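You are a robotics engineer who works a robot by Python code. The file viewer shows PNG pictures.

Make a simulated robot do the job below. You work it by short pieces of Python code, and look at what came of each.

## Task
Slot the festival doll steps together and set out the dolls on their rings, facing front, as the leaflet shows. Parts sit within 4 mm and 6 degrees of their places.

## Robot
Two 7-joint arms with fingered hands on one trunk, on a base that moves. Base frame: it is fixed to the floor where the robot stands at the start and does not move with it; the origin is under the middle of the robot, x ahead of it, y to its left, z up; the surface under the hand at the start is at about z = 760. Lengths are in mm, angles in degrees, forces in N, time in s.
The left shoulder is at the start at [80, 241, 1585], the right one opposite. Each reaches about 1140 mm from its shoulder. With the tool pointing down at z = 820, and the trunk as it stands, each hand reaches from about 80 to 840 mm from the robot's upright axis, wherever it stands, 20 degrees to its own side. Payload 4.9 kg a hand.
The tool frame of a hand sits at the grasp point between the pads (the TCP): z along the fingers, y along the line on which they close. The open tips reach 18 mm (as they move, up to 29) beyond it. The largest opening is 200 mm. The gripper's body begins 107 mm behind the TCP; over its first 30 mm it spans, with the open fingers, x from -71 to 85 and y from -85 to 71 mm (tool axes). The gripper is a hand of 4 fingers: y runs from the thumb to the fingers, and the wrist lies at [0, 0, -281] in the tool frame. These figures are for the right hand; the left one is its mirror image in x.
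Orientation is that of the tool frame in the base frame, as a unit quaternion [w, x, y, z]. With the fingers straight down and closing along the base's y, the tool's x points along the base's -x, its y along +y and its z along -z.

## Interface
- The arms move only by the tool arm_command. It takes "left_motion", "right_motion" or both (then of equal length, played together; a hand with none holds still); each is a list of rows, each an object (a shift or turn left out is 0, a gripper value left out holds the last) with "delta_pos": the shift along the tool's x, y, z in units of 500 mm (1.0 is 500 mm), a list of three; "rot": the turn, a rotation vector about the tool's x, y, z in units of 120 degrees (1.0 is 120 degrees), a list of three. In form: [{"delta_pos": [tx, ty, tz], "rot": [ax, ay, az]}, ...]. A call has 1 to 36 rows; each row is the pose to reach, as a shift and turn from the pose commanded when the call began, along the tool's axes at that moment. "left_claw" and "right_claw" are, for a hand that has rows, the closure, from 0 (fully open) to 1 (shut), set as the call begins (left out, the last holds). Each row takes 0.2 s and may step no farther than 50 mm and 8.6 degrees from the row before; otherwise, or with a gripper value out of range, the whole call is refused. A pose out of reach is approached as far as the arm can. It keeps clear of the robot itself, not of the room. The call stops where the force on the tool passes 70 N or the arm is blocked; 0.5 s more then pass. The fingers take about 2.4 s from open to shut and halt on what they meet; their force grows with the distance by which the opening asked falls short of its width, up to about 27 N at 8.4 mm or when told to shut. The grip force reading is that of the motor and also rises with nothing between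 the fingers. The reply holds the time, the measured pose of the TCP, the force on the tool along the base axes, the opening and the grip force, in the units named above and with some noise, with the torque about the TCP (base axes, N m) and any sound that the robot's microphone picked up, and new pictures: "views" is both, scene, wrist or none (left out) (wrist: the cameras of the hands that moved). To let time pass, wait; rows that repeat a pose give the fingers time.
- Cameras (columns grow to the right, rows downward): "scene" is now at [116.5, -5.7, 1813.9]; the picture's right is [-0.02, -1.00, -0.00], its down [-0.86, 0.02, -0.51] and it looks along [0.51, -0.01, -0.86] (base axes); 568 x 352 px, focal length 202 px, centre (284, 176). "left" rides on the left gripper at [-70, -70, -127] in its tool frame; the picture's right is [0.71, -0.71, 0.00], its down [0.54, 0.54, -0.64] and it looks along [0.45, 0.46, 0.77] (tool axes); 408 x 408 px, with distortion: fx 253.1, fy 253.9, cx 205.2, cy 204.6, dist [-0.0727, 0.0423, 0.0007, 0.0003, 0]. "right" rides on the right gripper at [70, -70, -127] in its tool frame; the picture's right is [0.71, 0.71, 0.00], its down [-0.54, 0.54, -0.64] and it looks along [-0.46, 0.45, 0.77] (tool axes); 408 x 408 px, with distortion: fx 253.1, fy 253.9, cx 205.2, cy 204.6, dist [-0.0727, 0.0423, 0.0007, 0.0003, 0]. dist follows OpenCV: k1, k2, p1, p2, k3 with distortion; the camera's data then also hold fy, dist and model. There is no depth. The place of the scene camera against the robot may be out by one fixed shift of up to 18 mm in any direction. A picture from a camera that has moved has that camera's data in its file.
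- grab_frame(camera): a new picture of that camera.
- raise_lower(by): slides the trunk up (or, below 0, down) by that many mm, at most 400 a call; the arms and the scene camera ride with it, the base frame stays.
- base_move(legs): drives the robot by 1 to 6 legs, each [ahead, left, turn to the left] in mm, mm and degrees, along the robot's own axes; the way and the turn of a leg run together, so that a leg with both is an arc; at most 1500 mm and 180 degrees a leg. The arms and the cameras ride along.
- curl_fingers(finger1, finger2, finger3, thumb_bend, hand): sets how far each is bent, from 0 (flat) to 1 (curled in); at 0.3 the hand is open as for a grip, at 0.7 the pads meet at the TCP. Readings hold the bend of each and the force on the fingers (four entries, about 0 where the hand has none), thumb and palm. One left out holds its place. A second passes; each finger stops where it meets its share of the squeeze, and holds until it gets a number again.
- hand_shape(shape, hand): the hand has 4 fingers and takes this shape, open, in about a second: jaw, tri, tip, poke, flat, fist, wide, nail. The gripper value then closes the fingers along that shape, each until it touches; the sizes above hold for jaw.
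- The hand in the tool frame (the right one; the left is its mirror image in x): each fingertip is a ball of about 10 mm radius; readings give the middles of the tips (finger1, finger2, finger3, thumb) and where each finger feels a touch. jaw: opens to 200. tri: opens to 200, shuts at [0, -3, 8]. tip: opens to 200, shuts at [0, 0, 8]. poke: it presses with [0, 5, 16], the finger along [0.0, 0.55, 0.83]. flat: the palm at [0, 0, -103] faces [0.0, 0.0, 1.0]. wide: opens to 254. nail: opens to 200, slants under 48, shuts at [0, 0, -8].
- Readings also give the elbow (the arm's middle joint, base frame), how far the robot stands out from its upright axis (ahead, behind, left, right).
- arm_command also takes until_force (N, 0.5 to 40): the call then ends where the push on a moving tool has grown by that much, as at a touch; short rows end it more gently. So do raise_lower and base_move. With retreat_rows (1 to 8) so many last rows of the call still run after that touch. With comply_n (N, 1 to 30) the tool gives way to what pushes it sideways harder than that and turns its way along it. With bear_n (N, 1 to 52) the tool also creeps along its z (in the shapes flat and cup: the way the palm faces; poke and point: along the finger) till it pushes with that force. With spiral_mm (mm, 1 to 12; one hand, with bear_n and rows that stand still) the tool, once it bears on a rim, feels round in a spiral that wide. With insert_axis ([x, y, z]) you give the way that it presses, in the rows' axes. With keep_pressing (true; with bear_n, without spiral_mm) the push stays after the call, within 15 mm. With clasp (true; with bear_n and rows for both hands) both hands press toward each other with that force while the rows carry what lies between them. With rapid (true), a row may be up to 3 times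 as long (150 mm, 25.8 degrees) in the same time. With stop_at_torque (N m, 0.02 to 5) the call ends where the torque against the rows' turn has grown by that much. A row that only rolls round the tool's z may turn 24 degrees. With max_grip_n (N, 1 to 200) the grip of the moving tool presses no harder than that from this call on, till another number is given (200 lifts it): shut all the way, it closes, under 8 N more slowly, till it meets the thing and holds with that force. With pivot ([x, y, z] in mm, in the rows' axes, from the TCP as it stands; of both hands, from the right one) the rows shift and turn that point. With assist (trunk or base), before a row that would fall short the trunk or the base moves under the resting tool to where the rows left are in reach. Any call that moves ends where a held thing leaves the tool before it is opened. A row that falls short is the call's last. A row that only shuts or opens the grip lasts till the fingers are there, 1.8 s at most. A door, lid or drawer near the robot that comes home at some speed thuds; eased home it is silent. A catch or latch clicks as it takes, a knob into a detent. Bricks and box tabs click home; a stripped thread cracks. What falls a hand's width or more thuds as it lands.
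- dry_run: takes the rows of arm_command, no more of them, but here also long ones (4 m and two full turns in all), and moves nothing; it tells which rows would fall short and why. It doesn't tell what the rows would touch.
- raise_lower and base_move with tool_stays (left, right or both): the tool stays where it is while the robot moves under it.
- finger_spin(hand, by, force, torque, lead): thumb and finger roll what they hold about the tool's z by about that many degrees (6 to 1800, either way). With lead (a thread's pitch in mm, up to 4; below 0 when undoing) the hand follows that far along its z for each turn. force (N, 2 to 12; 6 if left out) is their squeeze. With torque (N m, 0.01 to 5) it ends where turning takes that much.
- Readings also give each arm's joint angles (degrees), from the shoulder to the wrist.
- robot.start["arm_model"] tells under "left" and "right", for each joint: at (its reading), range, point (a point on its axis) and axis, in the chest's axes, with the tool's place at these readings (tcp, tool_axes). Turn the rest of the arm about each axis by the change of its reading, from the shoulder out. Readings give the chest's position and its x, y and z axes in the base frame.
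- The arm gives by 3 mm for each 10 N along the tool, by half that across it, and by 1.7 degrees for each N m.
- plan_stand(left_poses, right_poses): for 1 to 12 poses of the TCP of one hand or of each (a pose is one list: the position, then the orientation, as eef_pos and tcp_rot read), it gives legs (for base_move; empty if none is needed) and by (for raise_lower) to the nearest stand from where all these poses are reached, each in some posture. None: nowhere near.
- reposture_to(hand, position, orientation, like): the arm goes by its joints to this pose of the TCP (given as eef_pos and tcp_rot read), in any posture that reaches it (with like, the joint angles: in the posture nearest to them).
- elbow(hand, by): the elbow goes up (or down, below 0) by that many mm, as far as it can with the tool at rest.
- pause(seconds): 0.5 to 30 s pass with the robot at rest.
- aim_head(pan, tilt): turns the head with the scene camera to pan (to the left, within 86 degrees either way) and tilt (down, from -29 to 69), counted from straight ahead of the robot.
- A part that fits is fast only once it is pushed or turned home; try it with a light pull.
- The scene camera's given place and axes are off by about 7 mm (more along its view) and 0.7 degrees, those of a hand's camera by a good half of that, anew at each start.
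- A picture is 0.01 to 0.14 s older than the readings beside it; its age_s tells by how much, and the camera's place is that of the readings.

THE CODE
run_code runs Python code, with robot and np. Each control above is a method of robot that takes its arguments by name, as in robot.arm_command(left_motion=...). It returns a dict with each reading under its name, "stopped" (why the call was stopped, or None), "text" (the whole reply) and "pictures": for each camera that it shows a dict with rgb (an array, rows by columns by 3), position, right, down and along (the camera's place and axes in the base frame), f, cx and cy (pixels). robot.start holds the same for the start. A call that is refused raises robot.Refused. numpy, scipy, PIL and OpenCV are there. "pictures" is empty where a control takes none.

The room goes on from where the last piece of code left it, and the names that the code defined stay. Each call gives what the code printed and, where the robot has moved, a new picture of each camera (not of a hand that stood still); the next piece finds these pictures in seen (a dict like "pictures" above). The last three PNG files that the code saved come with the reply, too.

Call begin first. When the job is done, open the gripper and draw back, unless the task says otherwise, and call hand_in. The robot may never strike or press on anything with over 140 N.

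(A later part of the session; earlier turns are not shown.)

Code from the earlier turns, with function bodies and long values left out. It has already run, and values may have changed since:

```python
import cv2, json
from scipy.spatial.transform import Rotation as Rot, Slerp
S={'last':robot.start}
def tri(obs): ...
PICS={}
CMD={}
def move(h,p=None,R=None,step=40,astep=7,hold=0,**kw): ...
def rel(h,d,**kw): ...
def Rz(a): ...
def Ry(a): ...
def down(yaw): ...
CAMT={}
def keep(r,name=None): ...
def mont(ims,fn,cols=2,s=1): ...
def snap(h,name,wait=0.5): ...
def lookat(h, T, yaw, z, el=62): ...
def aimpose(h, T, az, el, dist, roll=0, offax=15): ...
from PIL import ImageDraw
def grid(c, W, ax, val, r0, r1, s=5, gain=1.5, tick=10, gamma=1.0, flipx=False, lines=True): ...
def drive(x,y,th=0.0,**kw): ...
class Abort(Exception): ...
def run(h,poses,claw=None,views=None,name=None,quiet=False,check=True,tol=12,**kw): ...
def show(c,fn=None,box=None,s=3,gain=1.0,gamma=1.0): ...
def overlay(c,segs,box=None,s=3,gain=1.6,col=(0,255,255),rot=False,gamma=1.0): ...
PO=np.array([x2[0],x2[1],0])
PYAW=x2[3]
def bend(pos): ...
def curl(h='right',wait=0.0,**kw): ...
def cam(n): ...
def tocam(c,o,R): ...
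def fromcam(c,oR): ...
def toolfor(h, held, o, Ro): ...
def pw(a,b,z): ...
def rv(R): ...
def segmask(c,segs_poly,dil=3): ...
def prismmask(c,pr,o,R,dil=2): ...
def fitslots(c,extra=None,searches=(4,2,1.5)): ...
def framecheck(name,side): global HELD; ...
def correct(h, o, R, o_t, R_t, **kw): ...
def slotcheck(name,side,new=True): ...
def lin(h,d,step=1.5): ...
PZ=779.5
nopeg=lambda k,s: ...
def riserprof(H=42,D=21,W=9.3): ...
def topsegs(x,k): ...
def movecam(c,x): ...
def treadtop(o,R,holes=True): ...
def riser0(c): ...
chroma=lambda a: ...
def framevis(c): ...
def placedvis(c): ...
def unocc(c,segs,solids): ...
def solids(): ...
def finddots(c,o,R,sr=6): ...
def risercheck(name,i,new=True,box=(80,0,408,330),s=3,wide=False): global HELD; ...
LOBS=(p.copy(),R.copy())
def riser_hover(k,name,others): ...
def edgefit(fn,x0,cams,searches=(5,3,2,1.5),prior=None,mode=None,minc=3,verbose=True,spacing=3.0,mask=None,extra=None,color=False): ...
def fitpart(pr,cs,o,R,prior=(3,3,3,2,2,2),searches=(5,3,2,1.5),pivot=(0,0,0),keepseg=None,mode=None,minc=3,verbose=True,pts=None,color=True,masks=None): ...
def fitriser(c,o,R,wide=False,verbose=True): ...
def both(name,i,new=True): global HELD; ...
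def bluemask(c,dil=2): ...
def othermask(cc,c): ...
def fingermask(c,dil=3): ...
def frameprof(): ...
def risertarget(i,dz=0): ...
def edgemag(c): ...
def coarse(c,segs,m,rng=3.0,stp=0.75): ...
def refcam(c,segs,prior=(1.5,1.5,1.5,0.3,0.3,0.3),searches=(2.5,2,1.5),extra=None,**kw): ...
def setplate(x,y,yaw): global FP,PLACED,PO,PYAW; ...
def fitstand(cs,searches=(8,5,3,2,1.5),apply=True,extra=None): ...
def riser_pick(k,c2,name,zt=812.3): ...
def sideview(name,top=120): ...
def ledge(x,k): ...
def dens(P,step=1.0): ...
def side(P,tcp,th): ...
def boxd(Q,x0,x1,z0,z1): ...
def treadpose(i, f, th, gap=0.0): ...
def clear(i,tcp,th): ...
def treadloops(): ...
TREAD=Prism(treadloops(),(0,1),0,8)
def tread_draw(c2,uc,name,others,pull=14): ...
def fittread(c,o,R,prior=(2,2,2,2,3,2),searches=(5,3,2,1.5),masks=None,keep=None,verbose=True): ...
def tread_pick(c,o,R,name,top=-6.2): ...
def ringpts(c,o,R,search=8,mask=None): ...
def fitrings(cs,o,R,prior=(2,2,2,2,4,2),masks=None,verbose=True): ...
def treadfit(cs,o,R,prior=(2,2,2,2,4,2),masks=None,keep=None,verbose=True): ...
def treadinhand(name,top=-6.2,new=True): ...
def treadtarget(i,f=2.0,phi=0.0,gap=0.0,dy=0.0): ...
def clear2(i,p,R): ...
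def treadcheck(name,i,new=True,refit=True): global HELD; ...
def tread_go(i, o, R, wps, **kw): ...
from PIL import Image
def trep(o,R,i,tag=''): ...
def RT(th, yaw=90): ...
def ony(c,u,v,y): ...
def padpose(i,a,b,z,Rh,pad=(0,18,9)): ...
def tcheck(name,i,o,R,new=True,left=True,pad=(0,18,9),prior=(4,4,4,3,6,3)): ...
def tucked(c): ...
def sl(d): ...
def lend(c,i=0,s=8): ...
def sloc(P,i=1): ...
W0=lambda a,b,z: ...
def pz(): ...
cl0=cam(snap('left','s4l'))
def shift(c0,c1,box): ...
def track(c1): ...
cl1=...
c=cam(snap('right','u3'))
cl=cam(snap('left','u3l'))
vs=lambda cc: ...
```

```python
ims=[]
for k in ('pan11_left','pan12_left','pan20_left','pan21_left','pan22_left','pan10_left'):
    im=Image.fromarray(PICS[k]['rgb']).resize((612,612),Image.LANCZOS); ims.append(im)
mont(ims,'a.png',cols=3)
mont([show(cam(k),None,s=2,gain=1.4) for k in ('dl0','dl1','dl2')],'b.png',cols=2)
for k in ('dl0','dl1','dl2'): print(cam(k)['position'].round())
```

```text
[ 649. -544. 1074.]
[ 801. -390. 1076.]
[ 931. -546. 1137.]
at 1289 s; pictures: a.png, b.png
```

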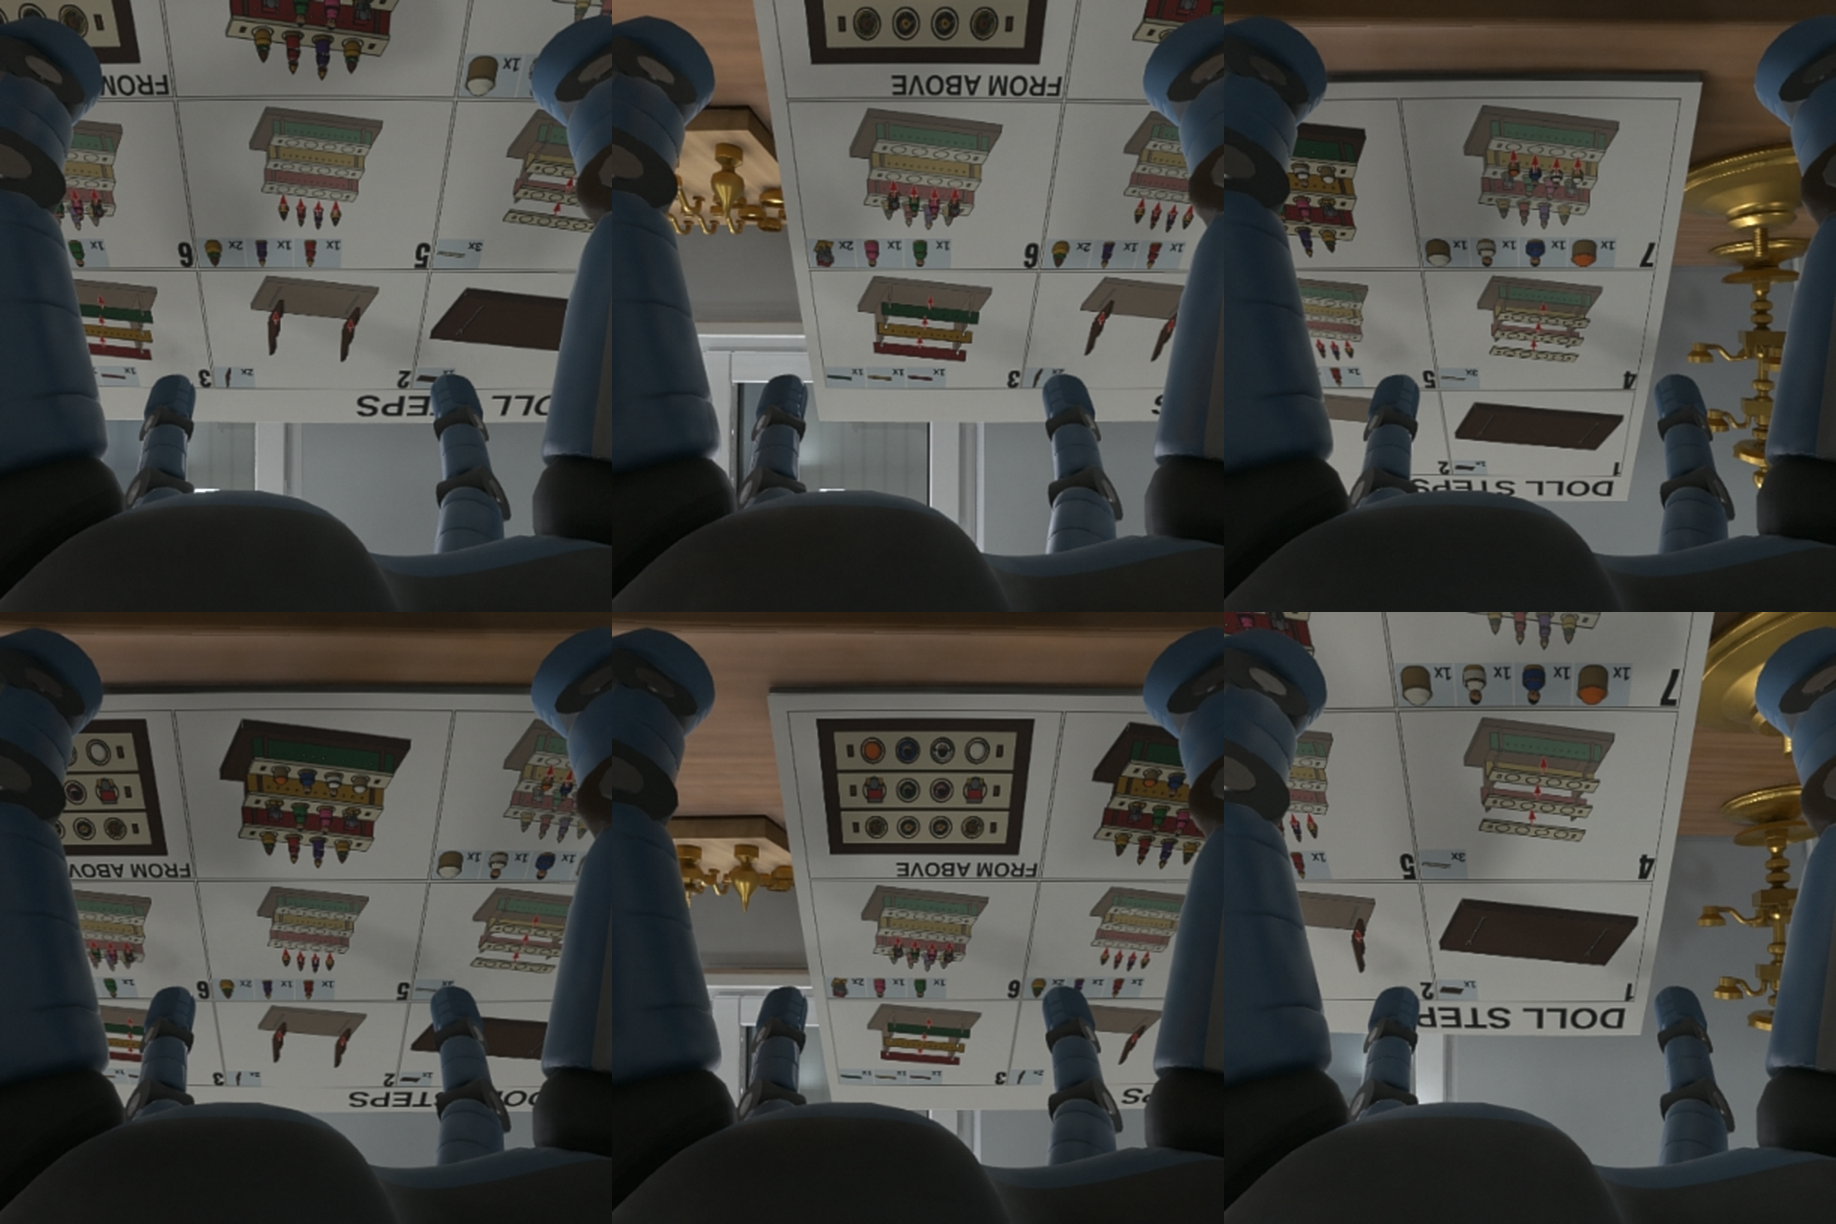

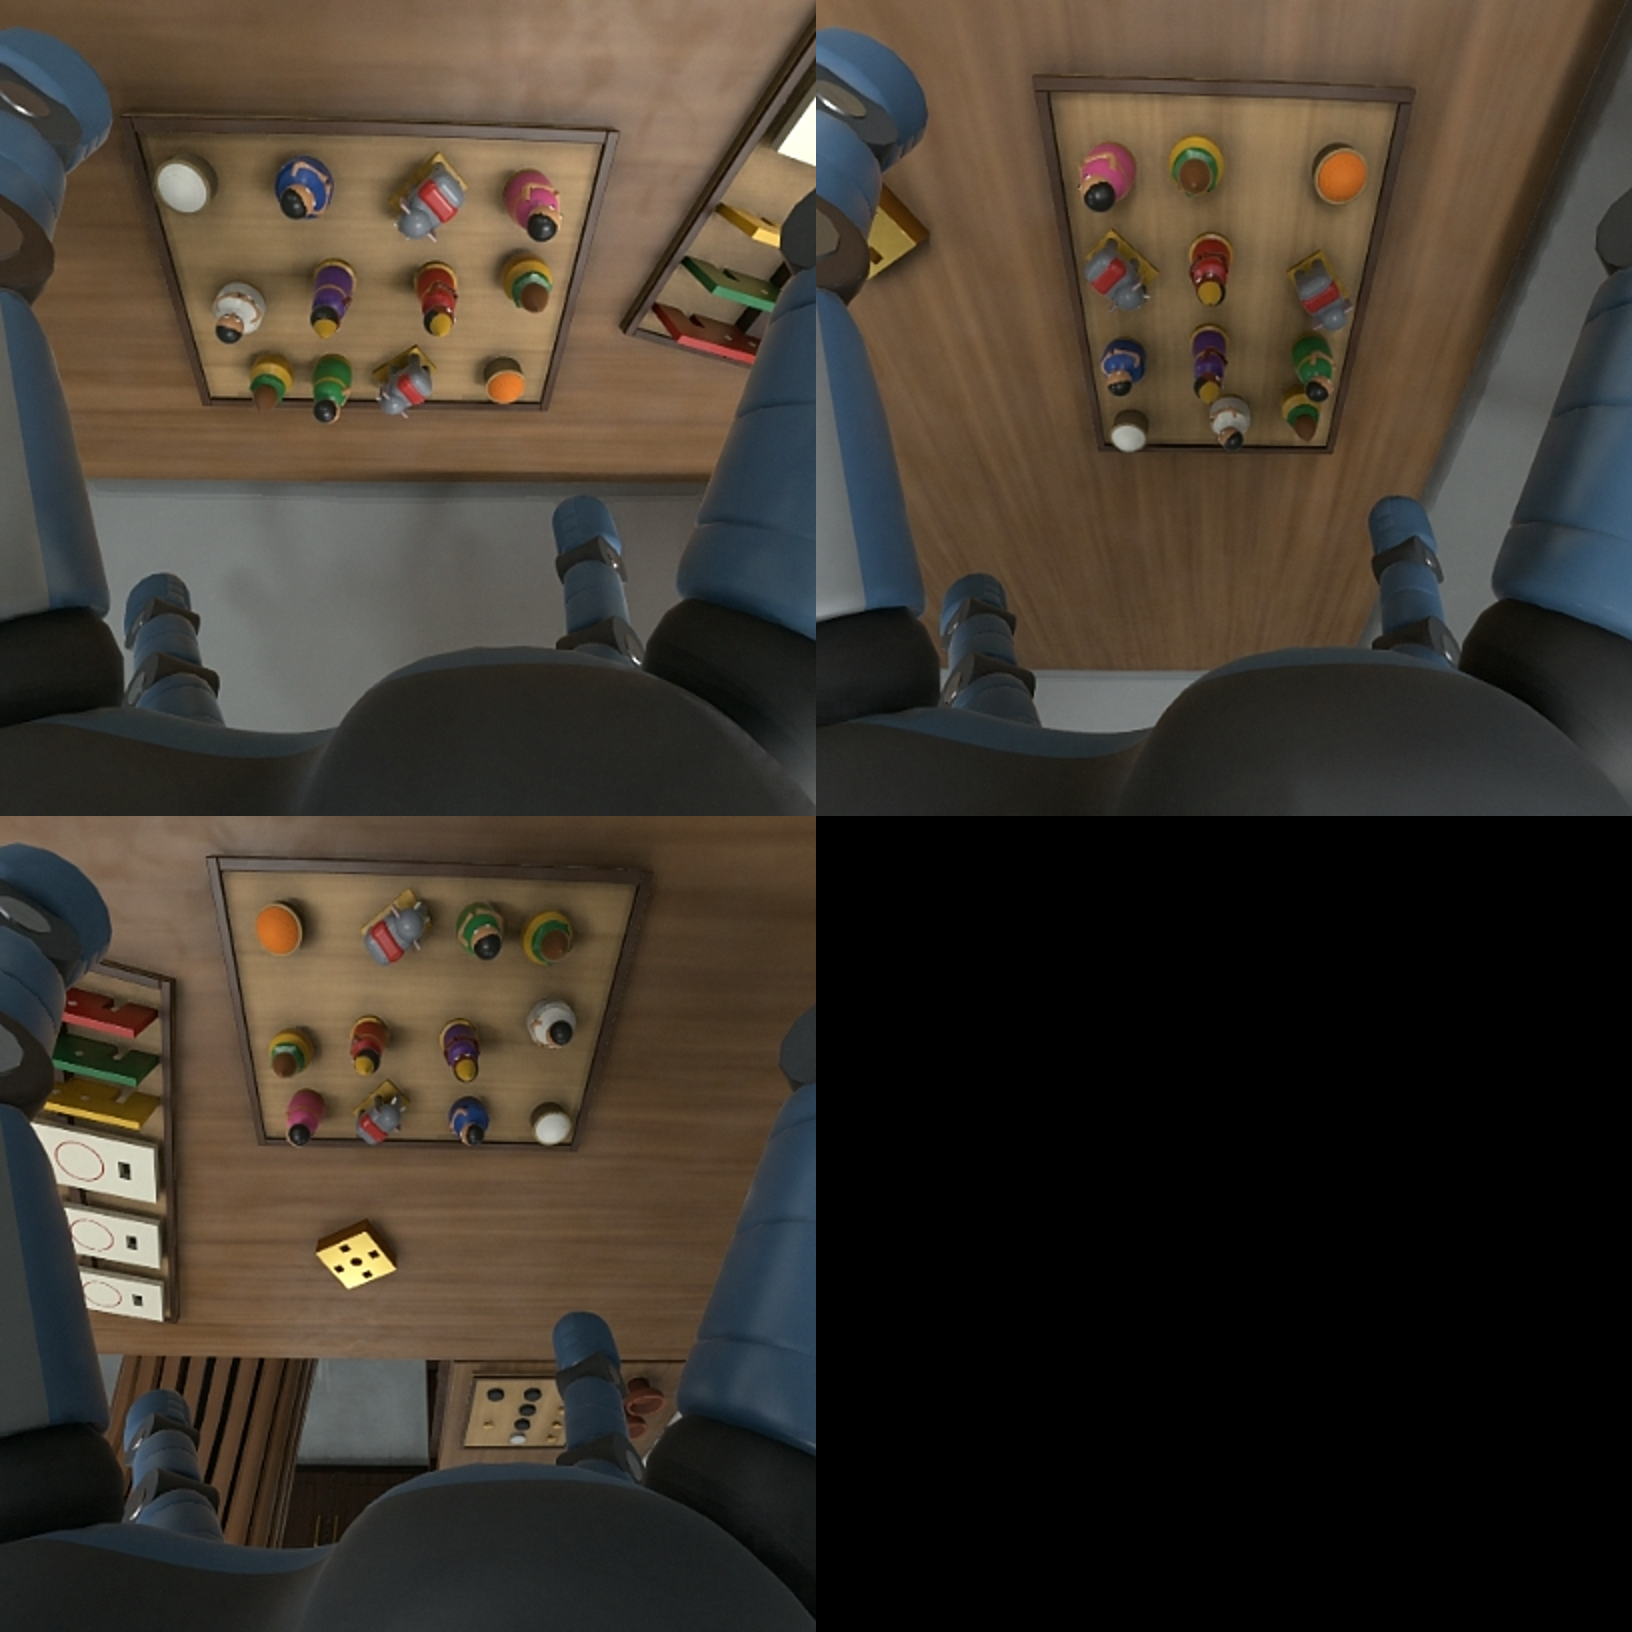

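```python
move('left',LOBS[0]+[0,35,150],LOBS[1],quiet=True)
move('right',[760,650,1040],down(90),step=20,quiet=True)
drive(40,-130)
print(S['last']['right_joint angles'])
```

```text
base [50.0, -142.5, 0.1] None L [ 697.5  132.5 1076.2] R [ 742.4 -200.7 1038.9]
[26.6, 84.7, -108.2, 91.4, 83.8, -72.2, -113.6]
at 1297 s; pictures: scene, right, left
```

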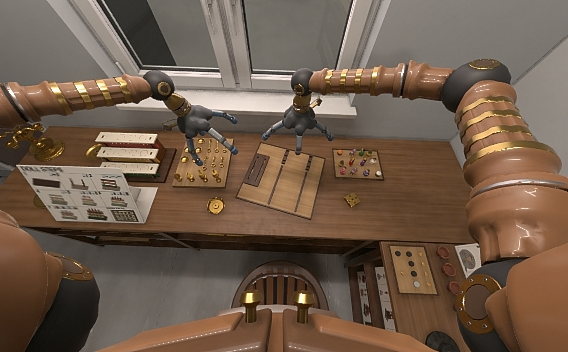

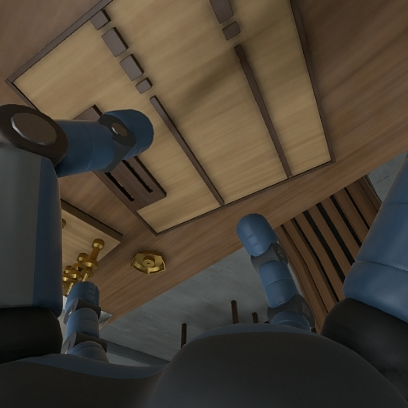

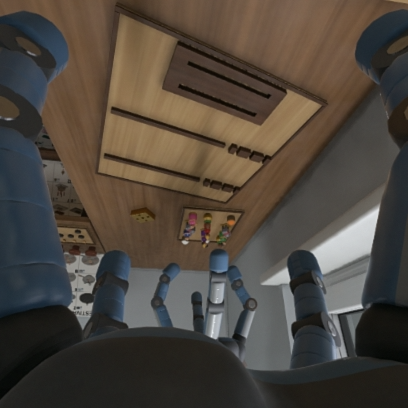

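```python
PX={'pink':[(543,226),(1099,196),(300,1133)],'blue':[(295,203),(1119,384),(473,1134)],'white':[(228,330),(1232,437),(560,1033)],'green':[(326,410),(1320,389),(487,946)],
'red':[(441,330),(1211,298),(367,1068)],'purple':[(324,330),(1211,396),(466,1074)],'kA':[(536,298),(1193,180),(285,1065)],'kB':[(266,398),(1305,427),(556,944)],
'wbowl':[(183,187),(1128,437),(551,1126)],'obowl':[(506,386),(1341,176),(279,929)],'eA':[(413,223),(1127,295),(388,1113)],'eB':[(395,403),(1336,316),(411,923)]}
cs=[cam(k) for k in ('dl0','dl1','dl2')]; FIG={}
for k,v in PX.items():
    P,e=tri([(c,(u-ox+0.5)/2-0.5,(w-oy+0.5)/2-0.5) for c,(u,w),(ox,oy) in zip(cs,v,[(0,0),(816,0),(0,816)])]); FIG[k]=P; print(k,P.round(1),e)
grid(cs[0],W0,'z',766,(-700,-400),(680,920),s=3,gain=1.4,tick=20).save('a.png')
```

```text
pink [ 743.6 -470.7  816.3] [0.7, 0.9, 1.0]
blue [ 736.  -598.5  803.9] [0.9, 1.1, 0.1]
white [ 813.  -650.3  802.7] [1.5, 1.6, 0.4]
green [ 868.1 -593.9  816.3] [0.2, 0.9, 0.9]
red [ 798.6 -521.9  828.4] [0.9, 0.9, 1.3]
purple [ 796.9 -586.1  832.3] [0.3, 0.7, 0.6]
kA [ 790.4 -465.2  806.7] [1.1, 1.1, 1.2]
kB [ 866.2 -636.7  805.1] [0.8, 1.2, 0.8]
wbowl [ 732.6 -662.7  786.5] [0.5, 1.1, 0.8]
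obowl [ 870.4 -469.   787.1] [1.0, 1.0, 1.0]
eA [ 748.9 -535.6  797.2] [1.8, 2.0, 1.3]
eB [ 876.1 -549.3  799.3] [1.2, 0.6, 1.6]
at 1297 s; pictures: a.png
```

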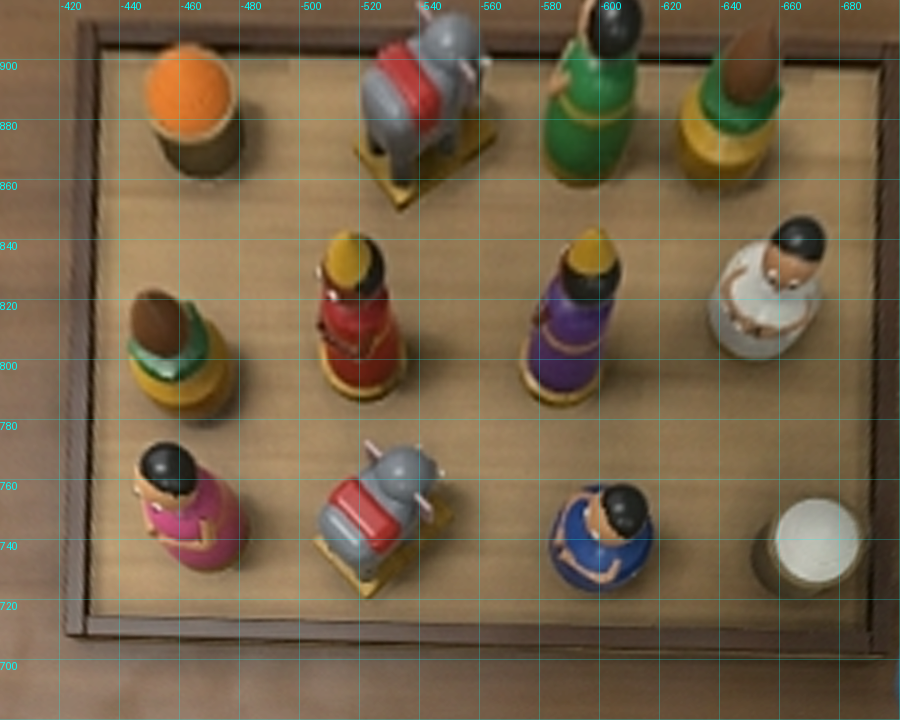

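```python
curl(finger1=0.1,finger2=0.1,finger3=0.1,thumb_bend=0.1,wait=1.0)
DV=[]
def survey(yaw,Ts,z=872,el=60):
    for T in Ts:
        p,R=lookat('right',list(T)+[800],yaw,z,el)
        try:
            if Rot.from_matrix(R@CMD['right'][1].T).magnitude()>0.1: move('right',[p[0],p[1],z+40],R,quiet=True)
            move('right',p,R,step=30,quiet=True)
        except Abort as e: print('skip',yaw,T,str(e)[:150]); continue
        nm='dv%d'%len(DV); snap('right',nm,wait=0.6); DV.append(nm); print(nm,p.round(),S['last']['right_joint angles'])
move('right',[740,-450,960],down(90),quiet=True)
survey(90,[(770,-500),(845,-500),(845,-620),(770,-620)])
survey(0,[(770,-620),(845,-620),(845,-500),(770,-500)])
mont([show(cam(k),None,box=(40,0,368,300),s=1.4,gain=1.4) for k in DV],'a.png',cols=4)
```

```text
fingers w=180.9 bend=[0.1, 0.11, 0.1, 0.0] tips=[[138.9, 0.0, -8.9], [0.5, 137.5, -8.6], [-138.7, 0.0, -8.6], [-0.2, -138.5, -10.1]] ff=[0.0, 0.0, 0.1, 0.1, 0.1, 0.0]
dv0 [ 781. -511.  872.] [46.0, 74.4, -117.3, 71.1, 82.5, -59.4, -148.9]
dv1 [ 856. -511.  872.] [34.9, 71.4, -111.6, 49.8, 88.8, -61.5, -161.1]
skip 90 (845, -620) right hand would fall short: row 5, 6 (row 5: joint 7 at its end (1 is at the shoulder); short by 27.0 mm and 0.0 degrees; another posture of the arm 
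dv2 [ 781. -631.  872.] [51.5, 73.3, -115.5, 62.2, 85.9, -59.8, -164.3]
dv3 [ 759. -631.  872.] [55.7, 72.7, -114.7, 68.1, 81.9, -60.9, -71.6]
dv4 [ 834. -631.  872.] [43.8, 70.0, -108.6, 47.3, 87.2, -62.8, -82.5]
dv5 [ 834. -511.  872.] [40.1, 71.2, -111.0, 58.2, 83.7, -62.5, -66.6]
dv6 [ 759. -511.  872.] [49.2, 73.7, -116.8, 76.3, 78.7, -60.6, -55.8]
at 1319 s; pictures: scene, right, a.png
```

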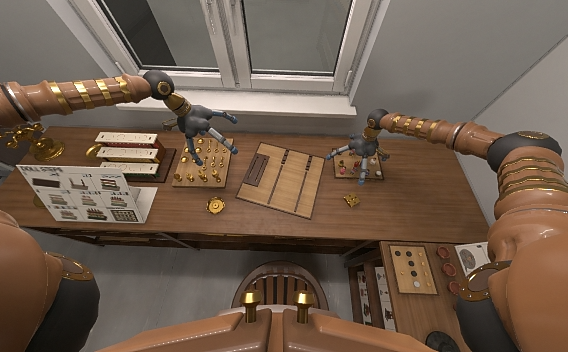

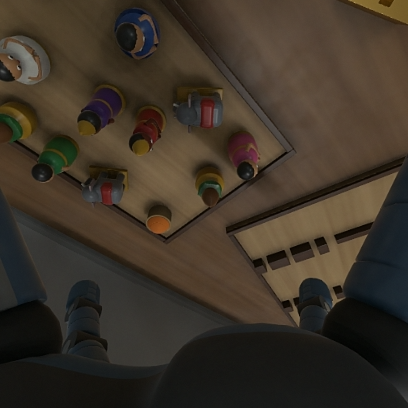

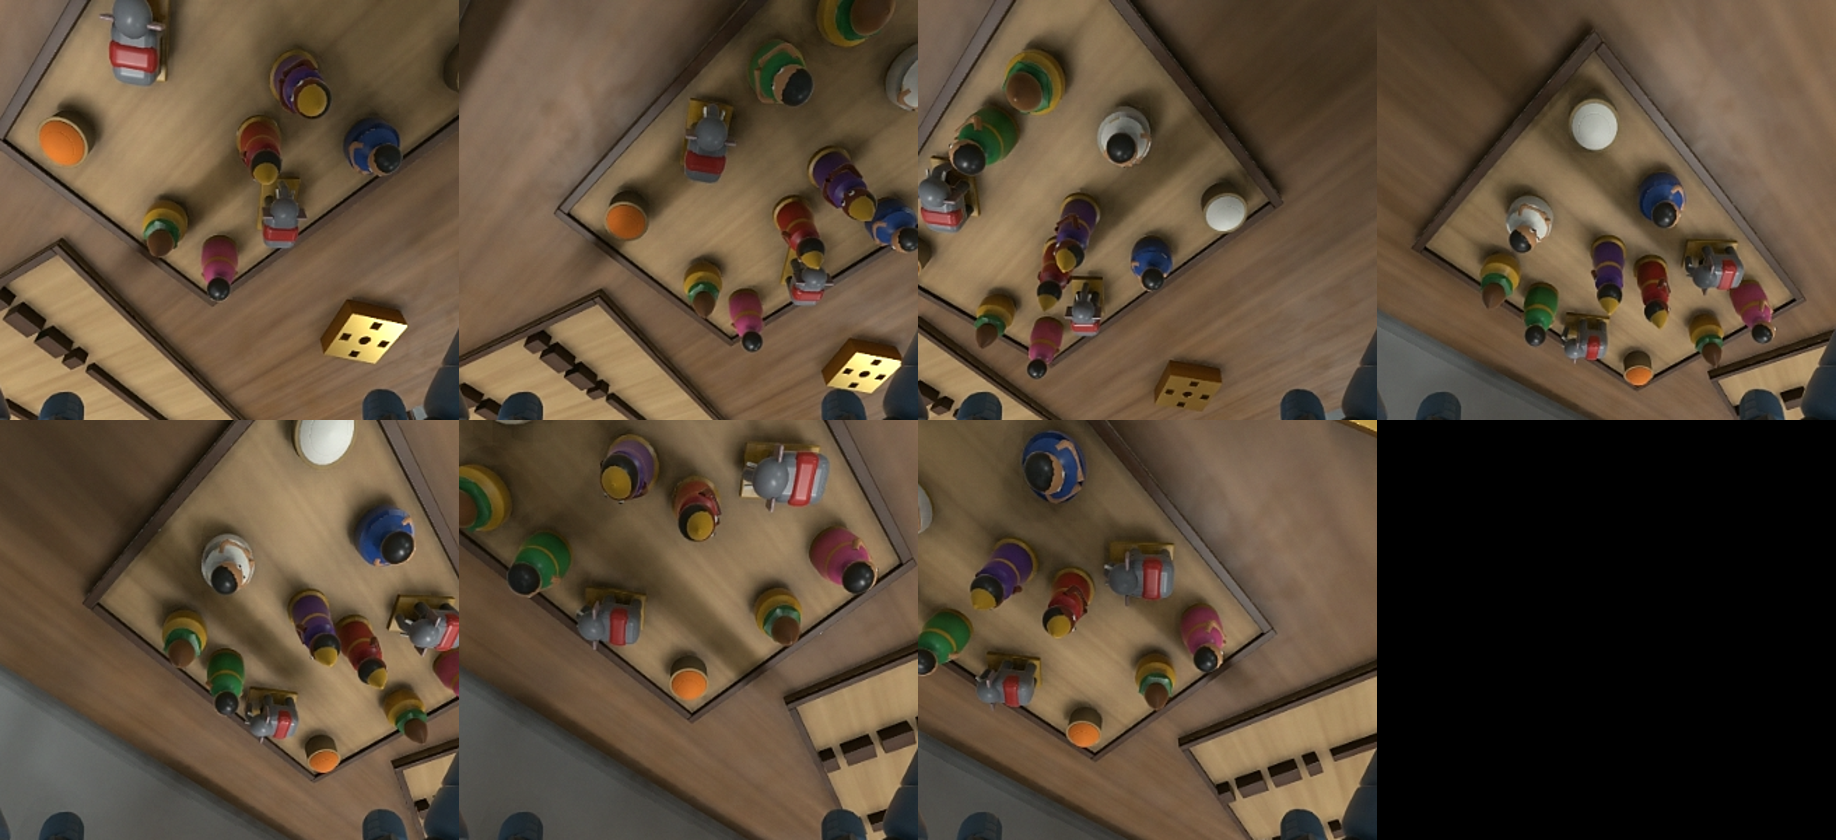

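```python
n0=len(DV)
survey(-90,[(770,-500),(770,-620),(845,-620),(845,-500)])
survey(-180,[(845,-500),(845,-620),(770,-620),(770,-500)])
mont([show(cam(k),None,box=(40,0,368,300),s=1.4,gain=1.4) for k in DV[n0:]],'a.png',cols=4)
def handlow(p,R,h='right'):
    t=np.array(S['last'][h+'_fingertips'])@R.T+p; return t.round().tolist()
for T,az in [((770,-500),-60),((770,-500),0),((770,-620),0),((770,-620),50),((830,-500),-95)]:
    p,R=aimpose('right',list(T)+[795],az,36,235,offax=3); print(T,az,p.round(),rv(R@down(0).T),handlow(p,R),(p+R@CAMT['right'][0]).round())
```

```text
dv7 [ 759. -489.  872.] [49.7, 69.0, -110.6, 77.1, 72.5, -66.2, 35.1]
dv8 [ 759. -609.  872.] [56.2, 69.7, -110.1, 70.4, 76.1, -65.0, 21.0]
dv9 [ 834. -609.  872.] [43.5, 68.1, -103.8, 49.2, 81.3, -65.5, 10.3]
dv10 [ 834. -489.  872.] [39.6, 68.3, -105.6, 59.1, 78.0, -66.0, 25.2]
dv11 [ 856. -489.  872.] [35.9, 65.5, -98.8, 51.6, 75.2, -68.2, 110.5]
dv12 [ 856. -609.  872.] [39.2, 66.1, -97.4, 40.7, 79.2, -67.2, 95.4]
dv13 [ 781. -609.  872.] [53.9, 66.3, -103.6, 64.9, 73.0, -68.3, 107.2]
dv14 [ 781. -489.  872.] [47.9, 65.7, -104.9, 71.8, 70.1, -69.1, 120.9]
(770, -500) -60 [ 741. -449.  841.] [-2.42, -19.48, -104.04] [[777.0, -316.0, 822.0], [870.0, -478.0, 878.0], [701.0, -577.0, 878.0], [607.0, -415.0, 822.0]] [ 675. -335.  933.]
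(770, -500) 0 [ 711. -500.  841.] [6.79, -16.08, -44.57] [[614.0, -401.0, 822.0], [801.0, -402.0, 878.0], [803.0, -598.0, 878.0], [615.0, -598.0, 822.0]] [ 580. -500.  933.]
(770, -620) 0 [ 711. -620.  841.] [6.79, -16.08, -44.57] [[614.0, -521.0, 822.0], [801.0, -522.0, 878.0], [803.0, -718.0, 878.0], [615.0, -718.0, 822.0]] [ 580. -620.  933.]
(770, -620) 50 [ 732. -665.  841.] [12.63, -11.41, 5.06] [[594.0, -676.0, 822.0], [715.0, -533.0, 878.0], [866.0, -658.0, 878.0], [746.0, -802.0, 822.0]] [ 648. -766.  933.]
(830, -500) -95 [ 835. -441.  841.] [-9.19, -20.07, -138.62] [[942.0, -353.0, 822.0], [924.0, -540.0, 878.0], [729.0, -524.0, 878.0], [746.0, -337.0, 822.0]] [ 847. -311.  933.]
at 1342 s; pictures: scene, right, a.png
```

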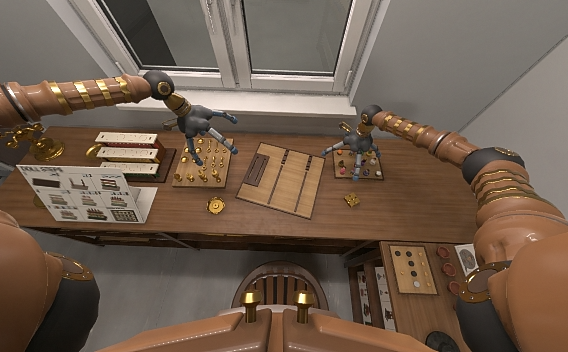

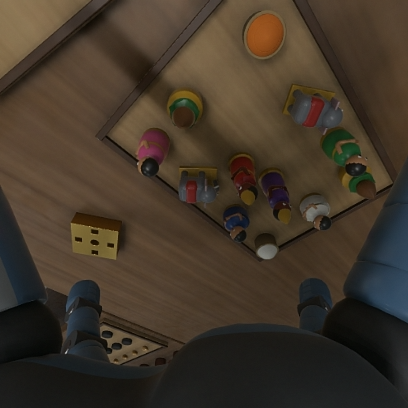

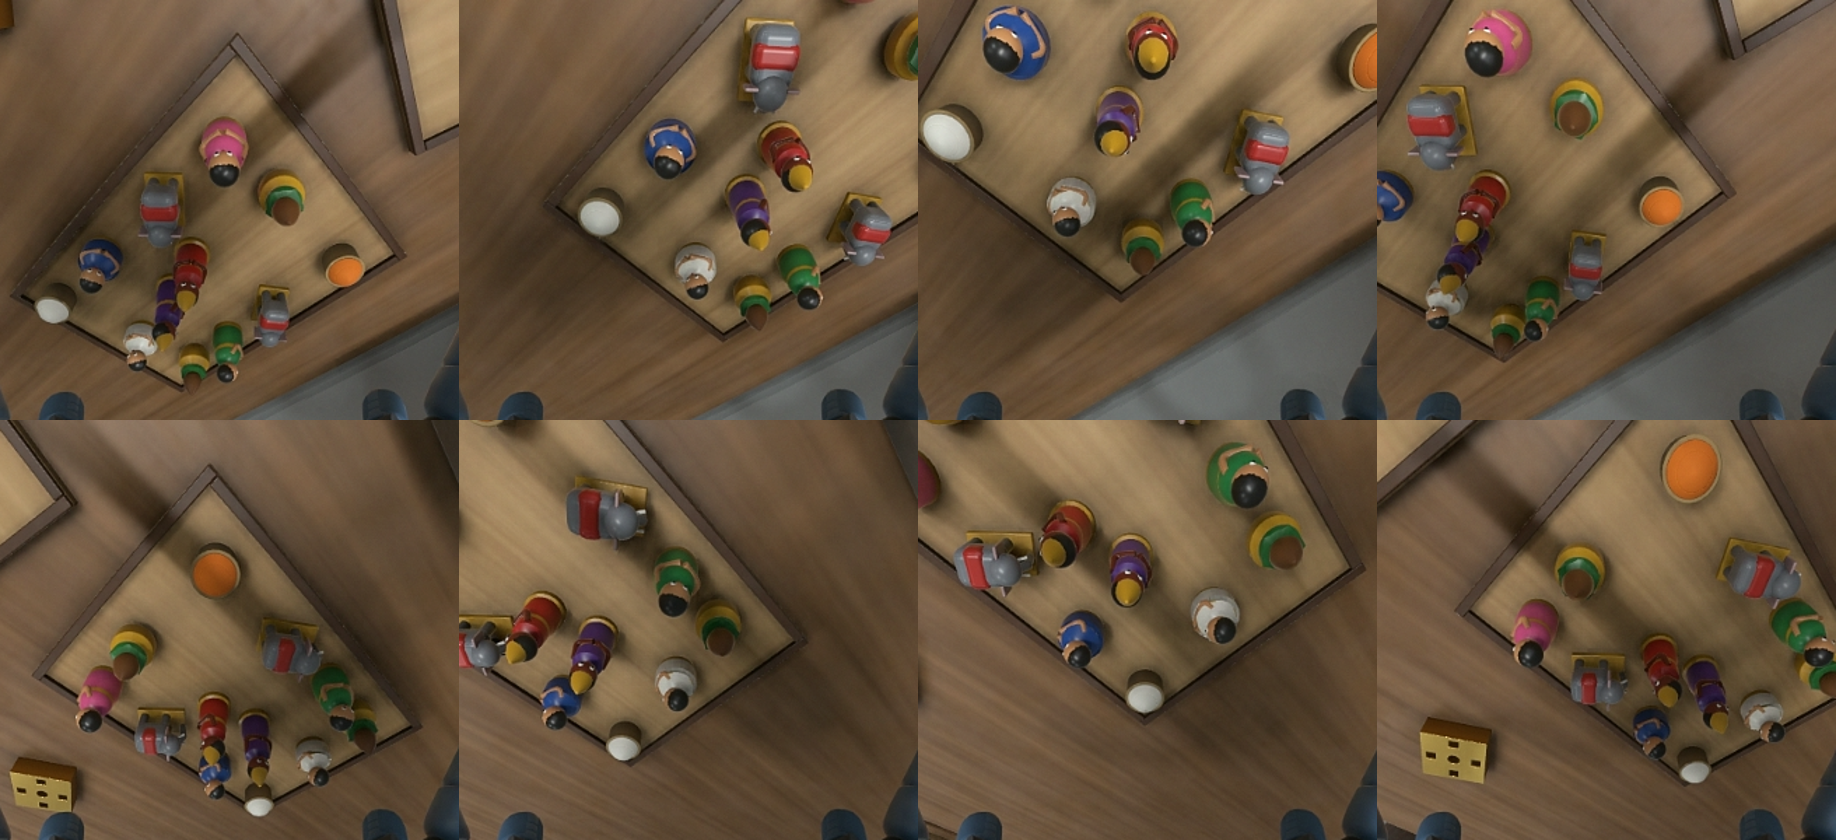

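```python
def tiltpose(T,az,tilt,back,z=872):
    # camera on the low side, looking along azimuth az; TCP 'back' mm before T
    R=Rz(az)@Ry(-tilt)@down(-45); d=np.array([np.cos(np.radians(az)),np.sin(np.radians(az))])
    return np.r_[np.array(T)-d*back,z],R
LV=[]
move('right',[740,-480,930],down(-135),quiet=True)
for T,az,back in [((760,-480),-75,5),((760,-490),-35,10),((745,-490),0,5),((745,-560),0,5),((745,-630),0,5),((760,-630),35,5),((830,-630),65,5)]:
    p,R=tiltpose(T,az,38,back); lo=np.array(handlow(p,R))
    try:
        move('right',p+[0,0,25],R,step=25,astep=6,quiet=True); move('right',p,R,step=12,quiet=True)
    except Abort as e: print('skip',T,az,str(e)[:200]); continue
    nm='lv%d'%len(LV); snap('right',nm,wait=0.6); LV.append(nm); print(nm,p.round(),lo[:,2].min(),S['last']['right_joint angles'])
    rel('right',[0,0,25],quiet=True)
mont([show(cam(k),None,box=(40,0,368,260),s=1.4,gain=1.4).rotate(180) for k in LV],'a.png',cols=4)
```

```text
lv0 [ 759. -475.  872.] 820.0 [30.8, 72.5, -125.4, 79.3, 49.3, -82.4, 99.7]
lv1 [ 752. -484.  872.] 820.0 [48.1, 71.9, -129.8, 97.7, 21.1, -69.3, 74.9]
lv2 [ 740. -490.  872.] 820.0 [61.5, 74.2, -133.8, 101.8, 9.3, -42.3, 47.4]
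lv3 [ 740. -560.  872.] 820.0 [65.9, 76.7, -135.3, 98.4, 9.6, -34.2, 45.5]
lv4 [ 740. -630.  872.] 820.0 [69.0, 79.0, -136.3, 94.0, 11.1, -26.2, 43.0]
lv5 [ 756. -633.  872.] 820.0 [62.8, 83.3, -142.8, 77.5, 3.8, 11.7, 31.0]
lv6 [ 828. -635.  872.] 820.0 [47.7, 69.0, -125.2, 31.8, -24.1, 56.6, 27.1]
at 1376 s; pictures: scene, right, a.png
```

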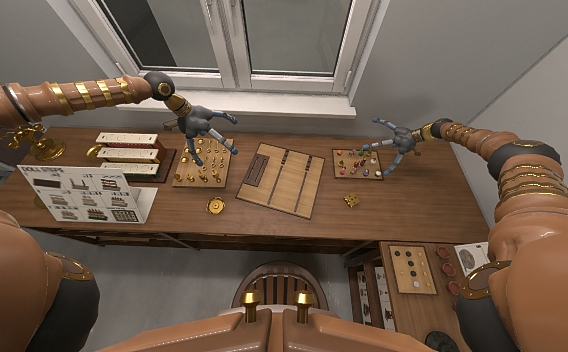

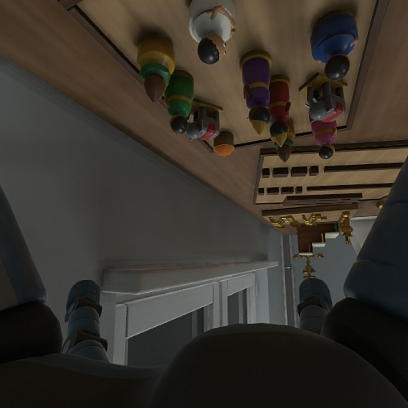

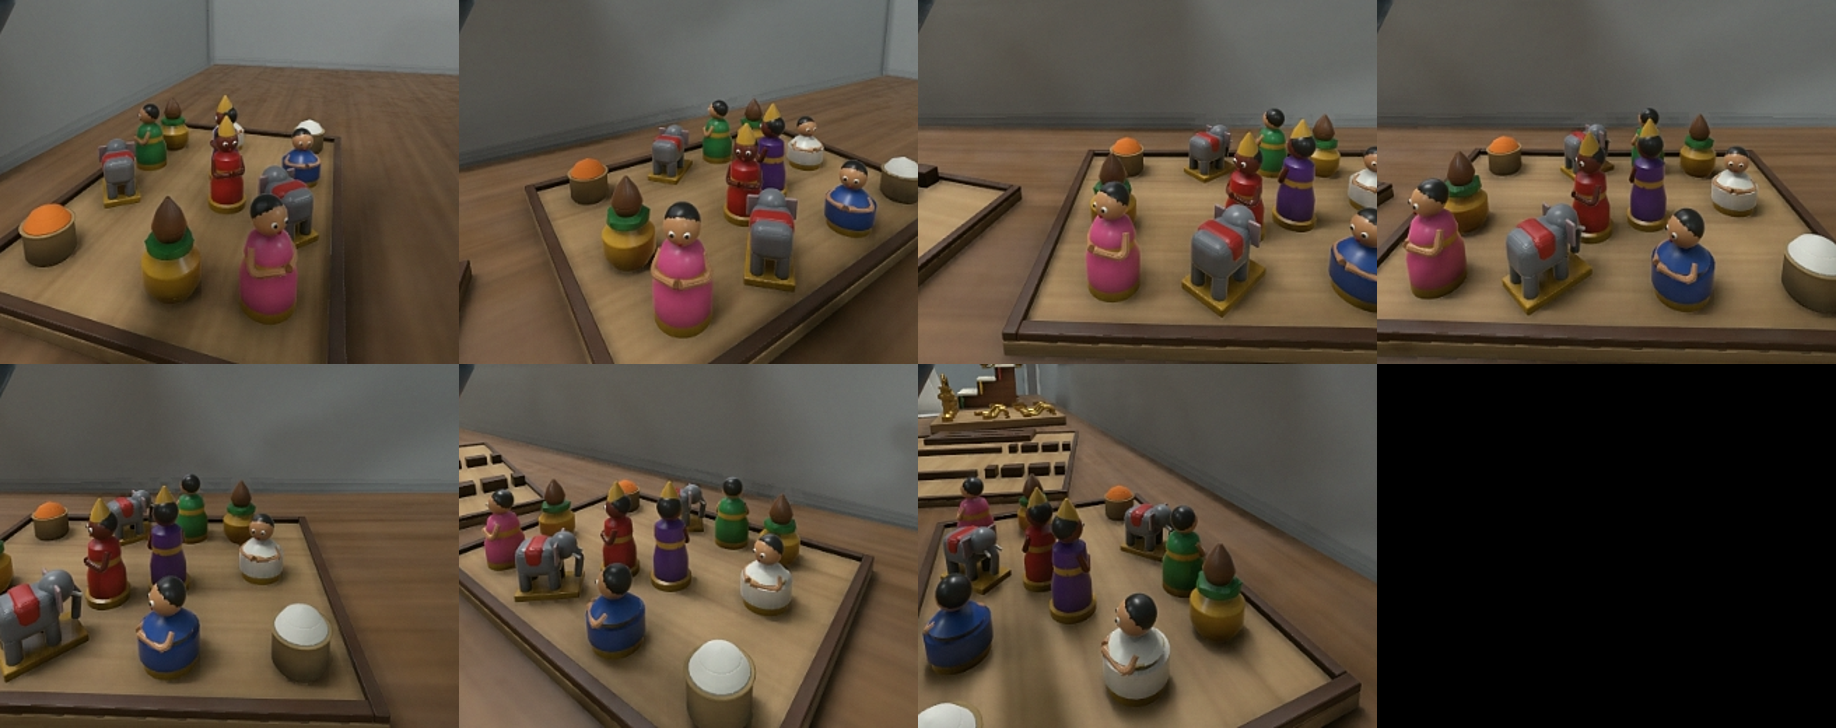

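```python
move('right',[760,-560,930],down(0),step=25,quiet=True)
def sideview(c,P,w=24,z0=758,z1=842,s=7,gain=1.7,lines=True,tick=5):
    d=np.array(P[:2])-c['position'][:2]; d/=np.linalg.norm(d); e=np.array([d[1],-d[0]])
    return grid(c,lambda a,b,z:np.array([P[0]+e[0]*a,P[1]+e[1]*a,z]),'v',0,(-w,w),(z0,z1),s=s,gain=gain,tick=tick,lines=lines)
L=[('kA','lv0'),('red','lv0'),('purple','lv6'),('pink','lv1'),('green','lv6'),('blue','lv4'),('white','lv6'),('wbowl','lv4'),('obowl','lv0'),('kB','lv6')]
mont([sideview(cam(v),FIG[k]) for k,v in L],'a.png',cols=5)
```

```text
at 1378 s; pictures: scene, right, a.png
```

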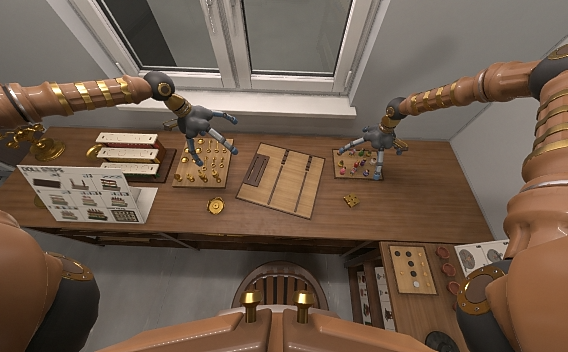

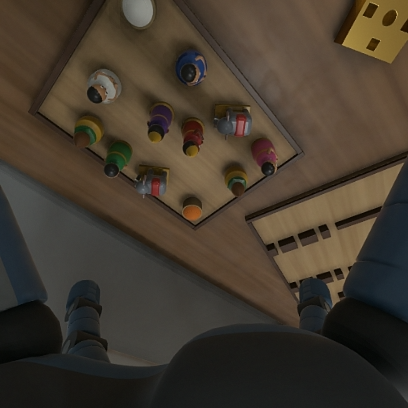

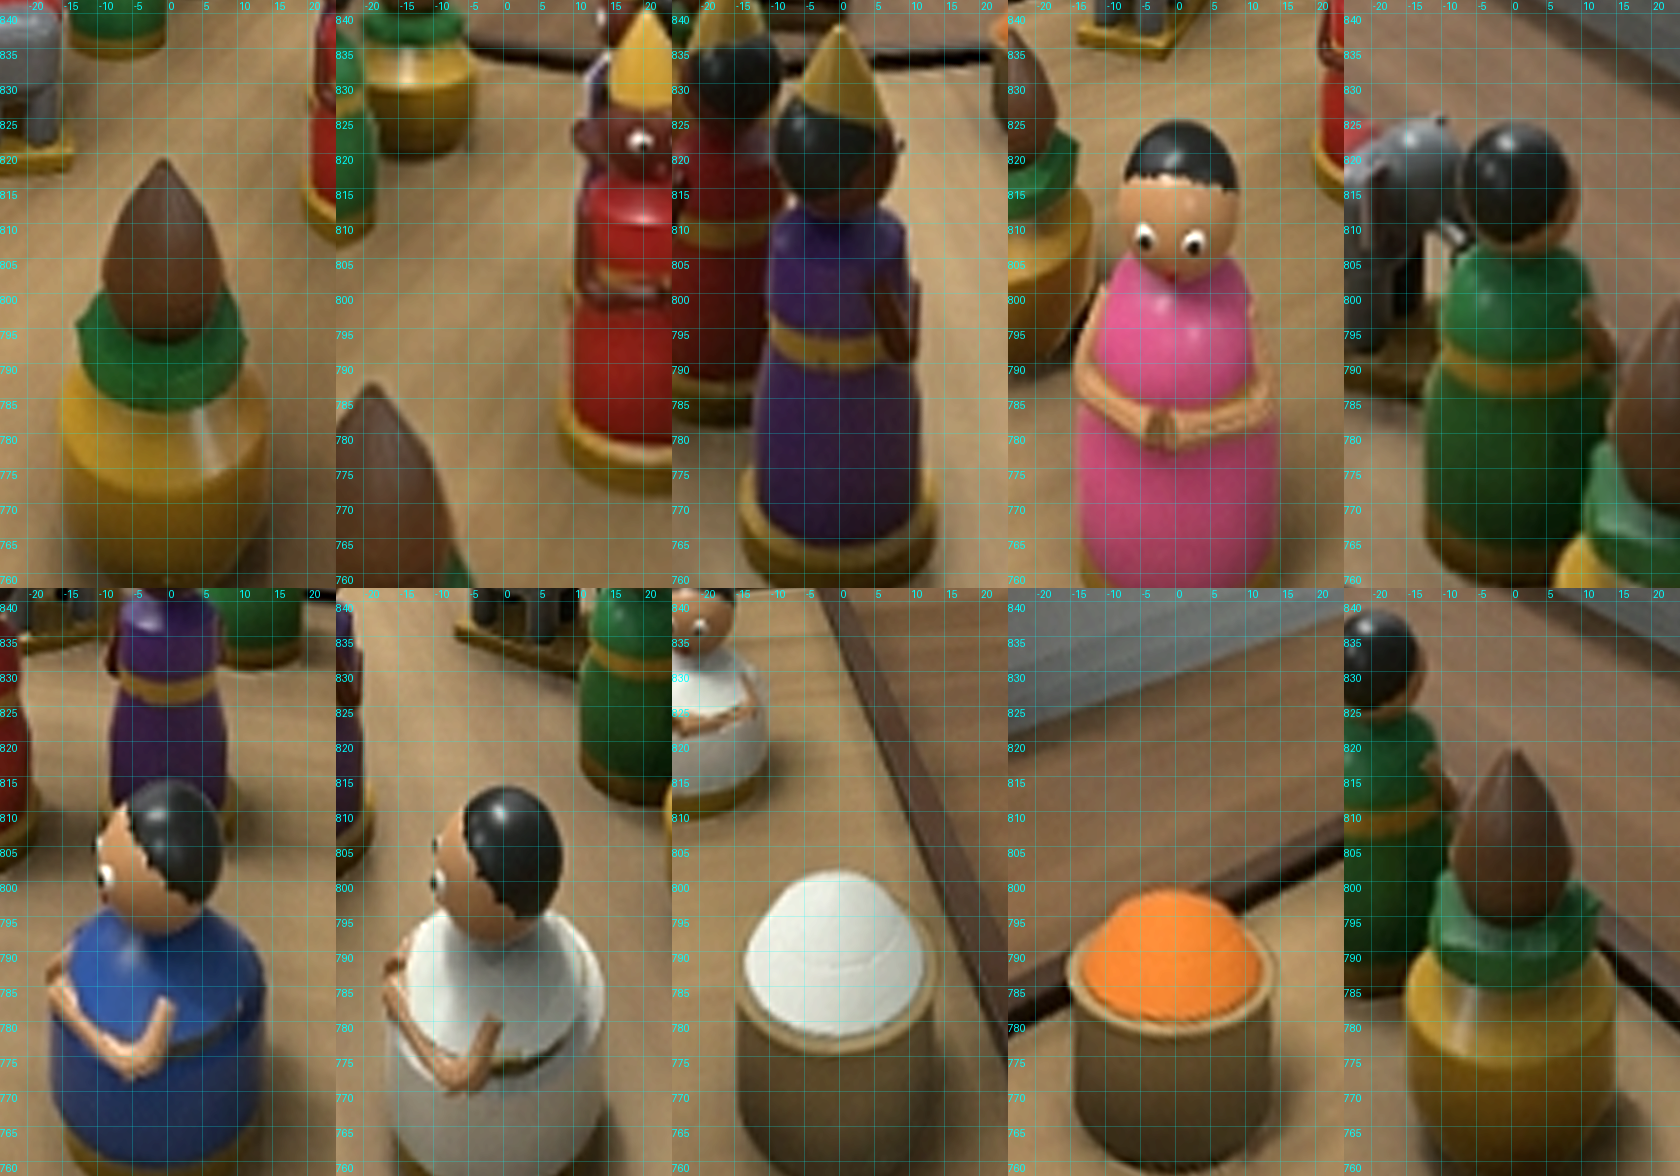

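```python
snap('right','dnow')
ims=[]
for k in ['dl0','dl2']+DV+LV[2:5]+['dnow']:
    c=cam(k); im=grid(c,W0,'z',768,(-560,-490),(750,830),s=3.5,gain=1.5,tick=10); ImageDraw.Draw(im).text((5,265),k,fill=(255,255,0)); ims.append(im)
mont(ims,'a.png',cols=7)
```

```text
at 1379 s; pictures: scene, a.png
```

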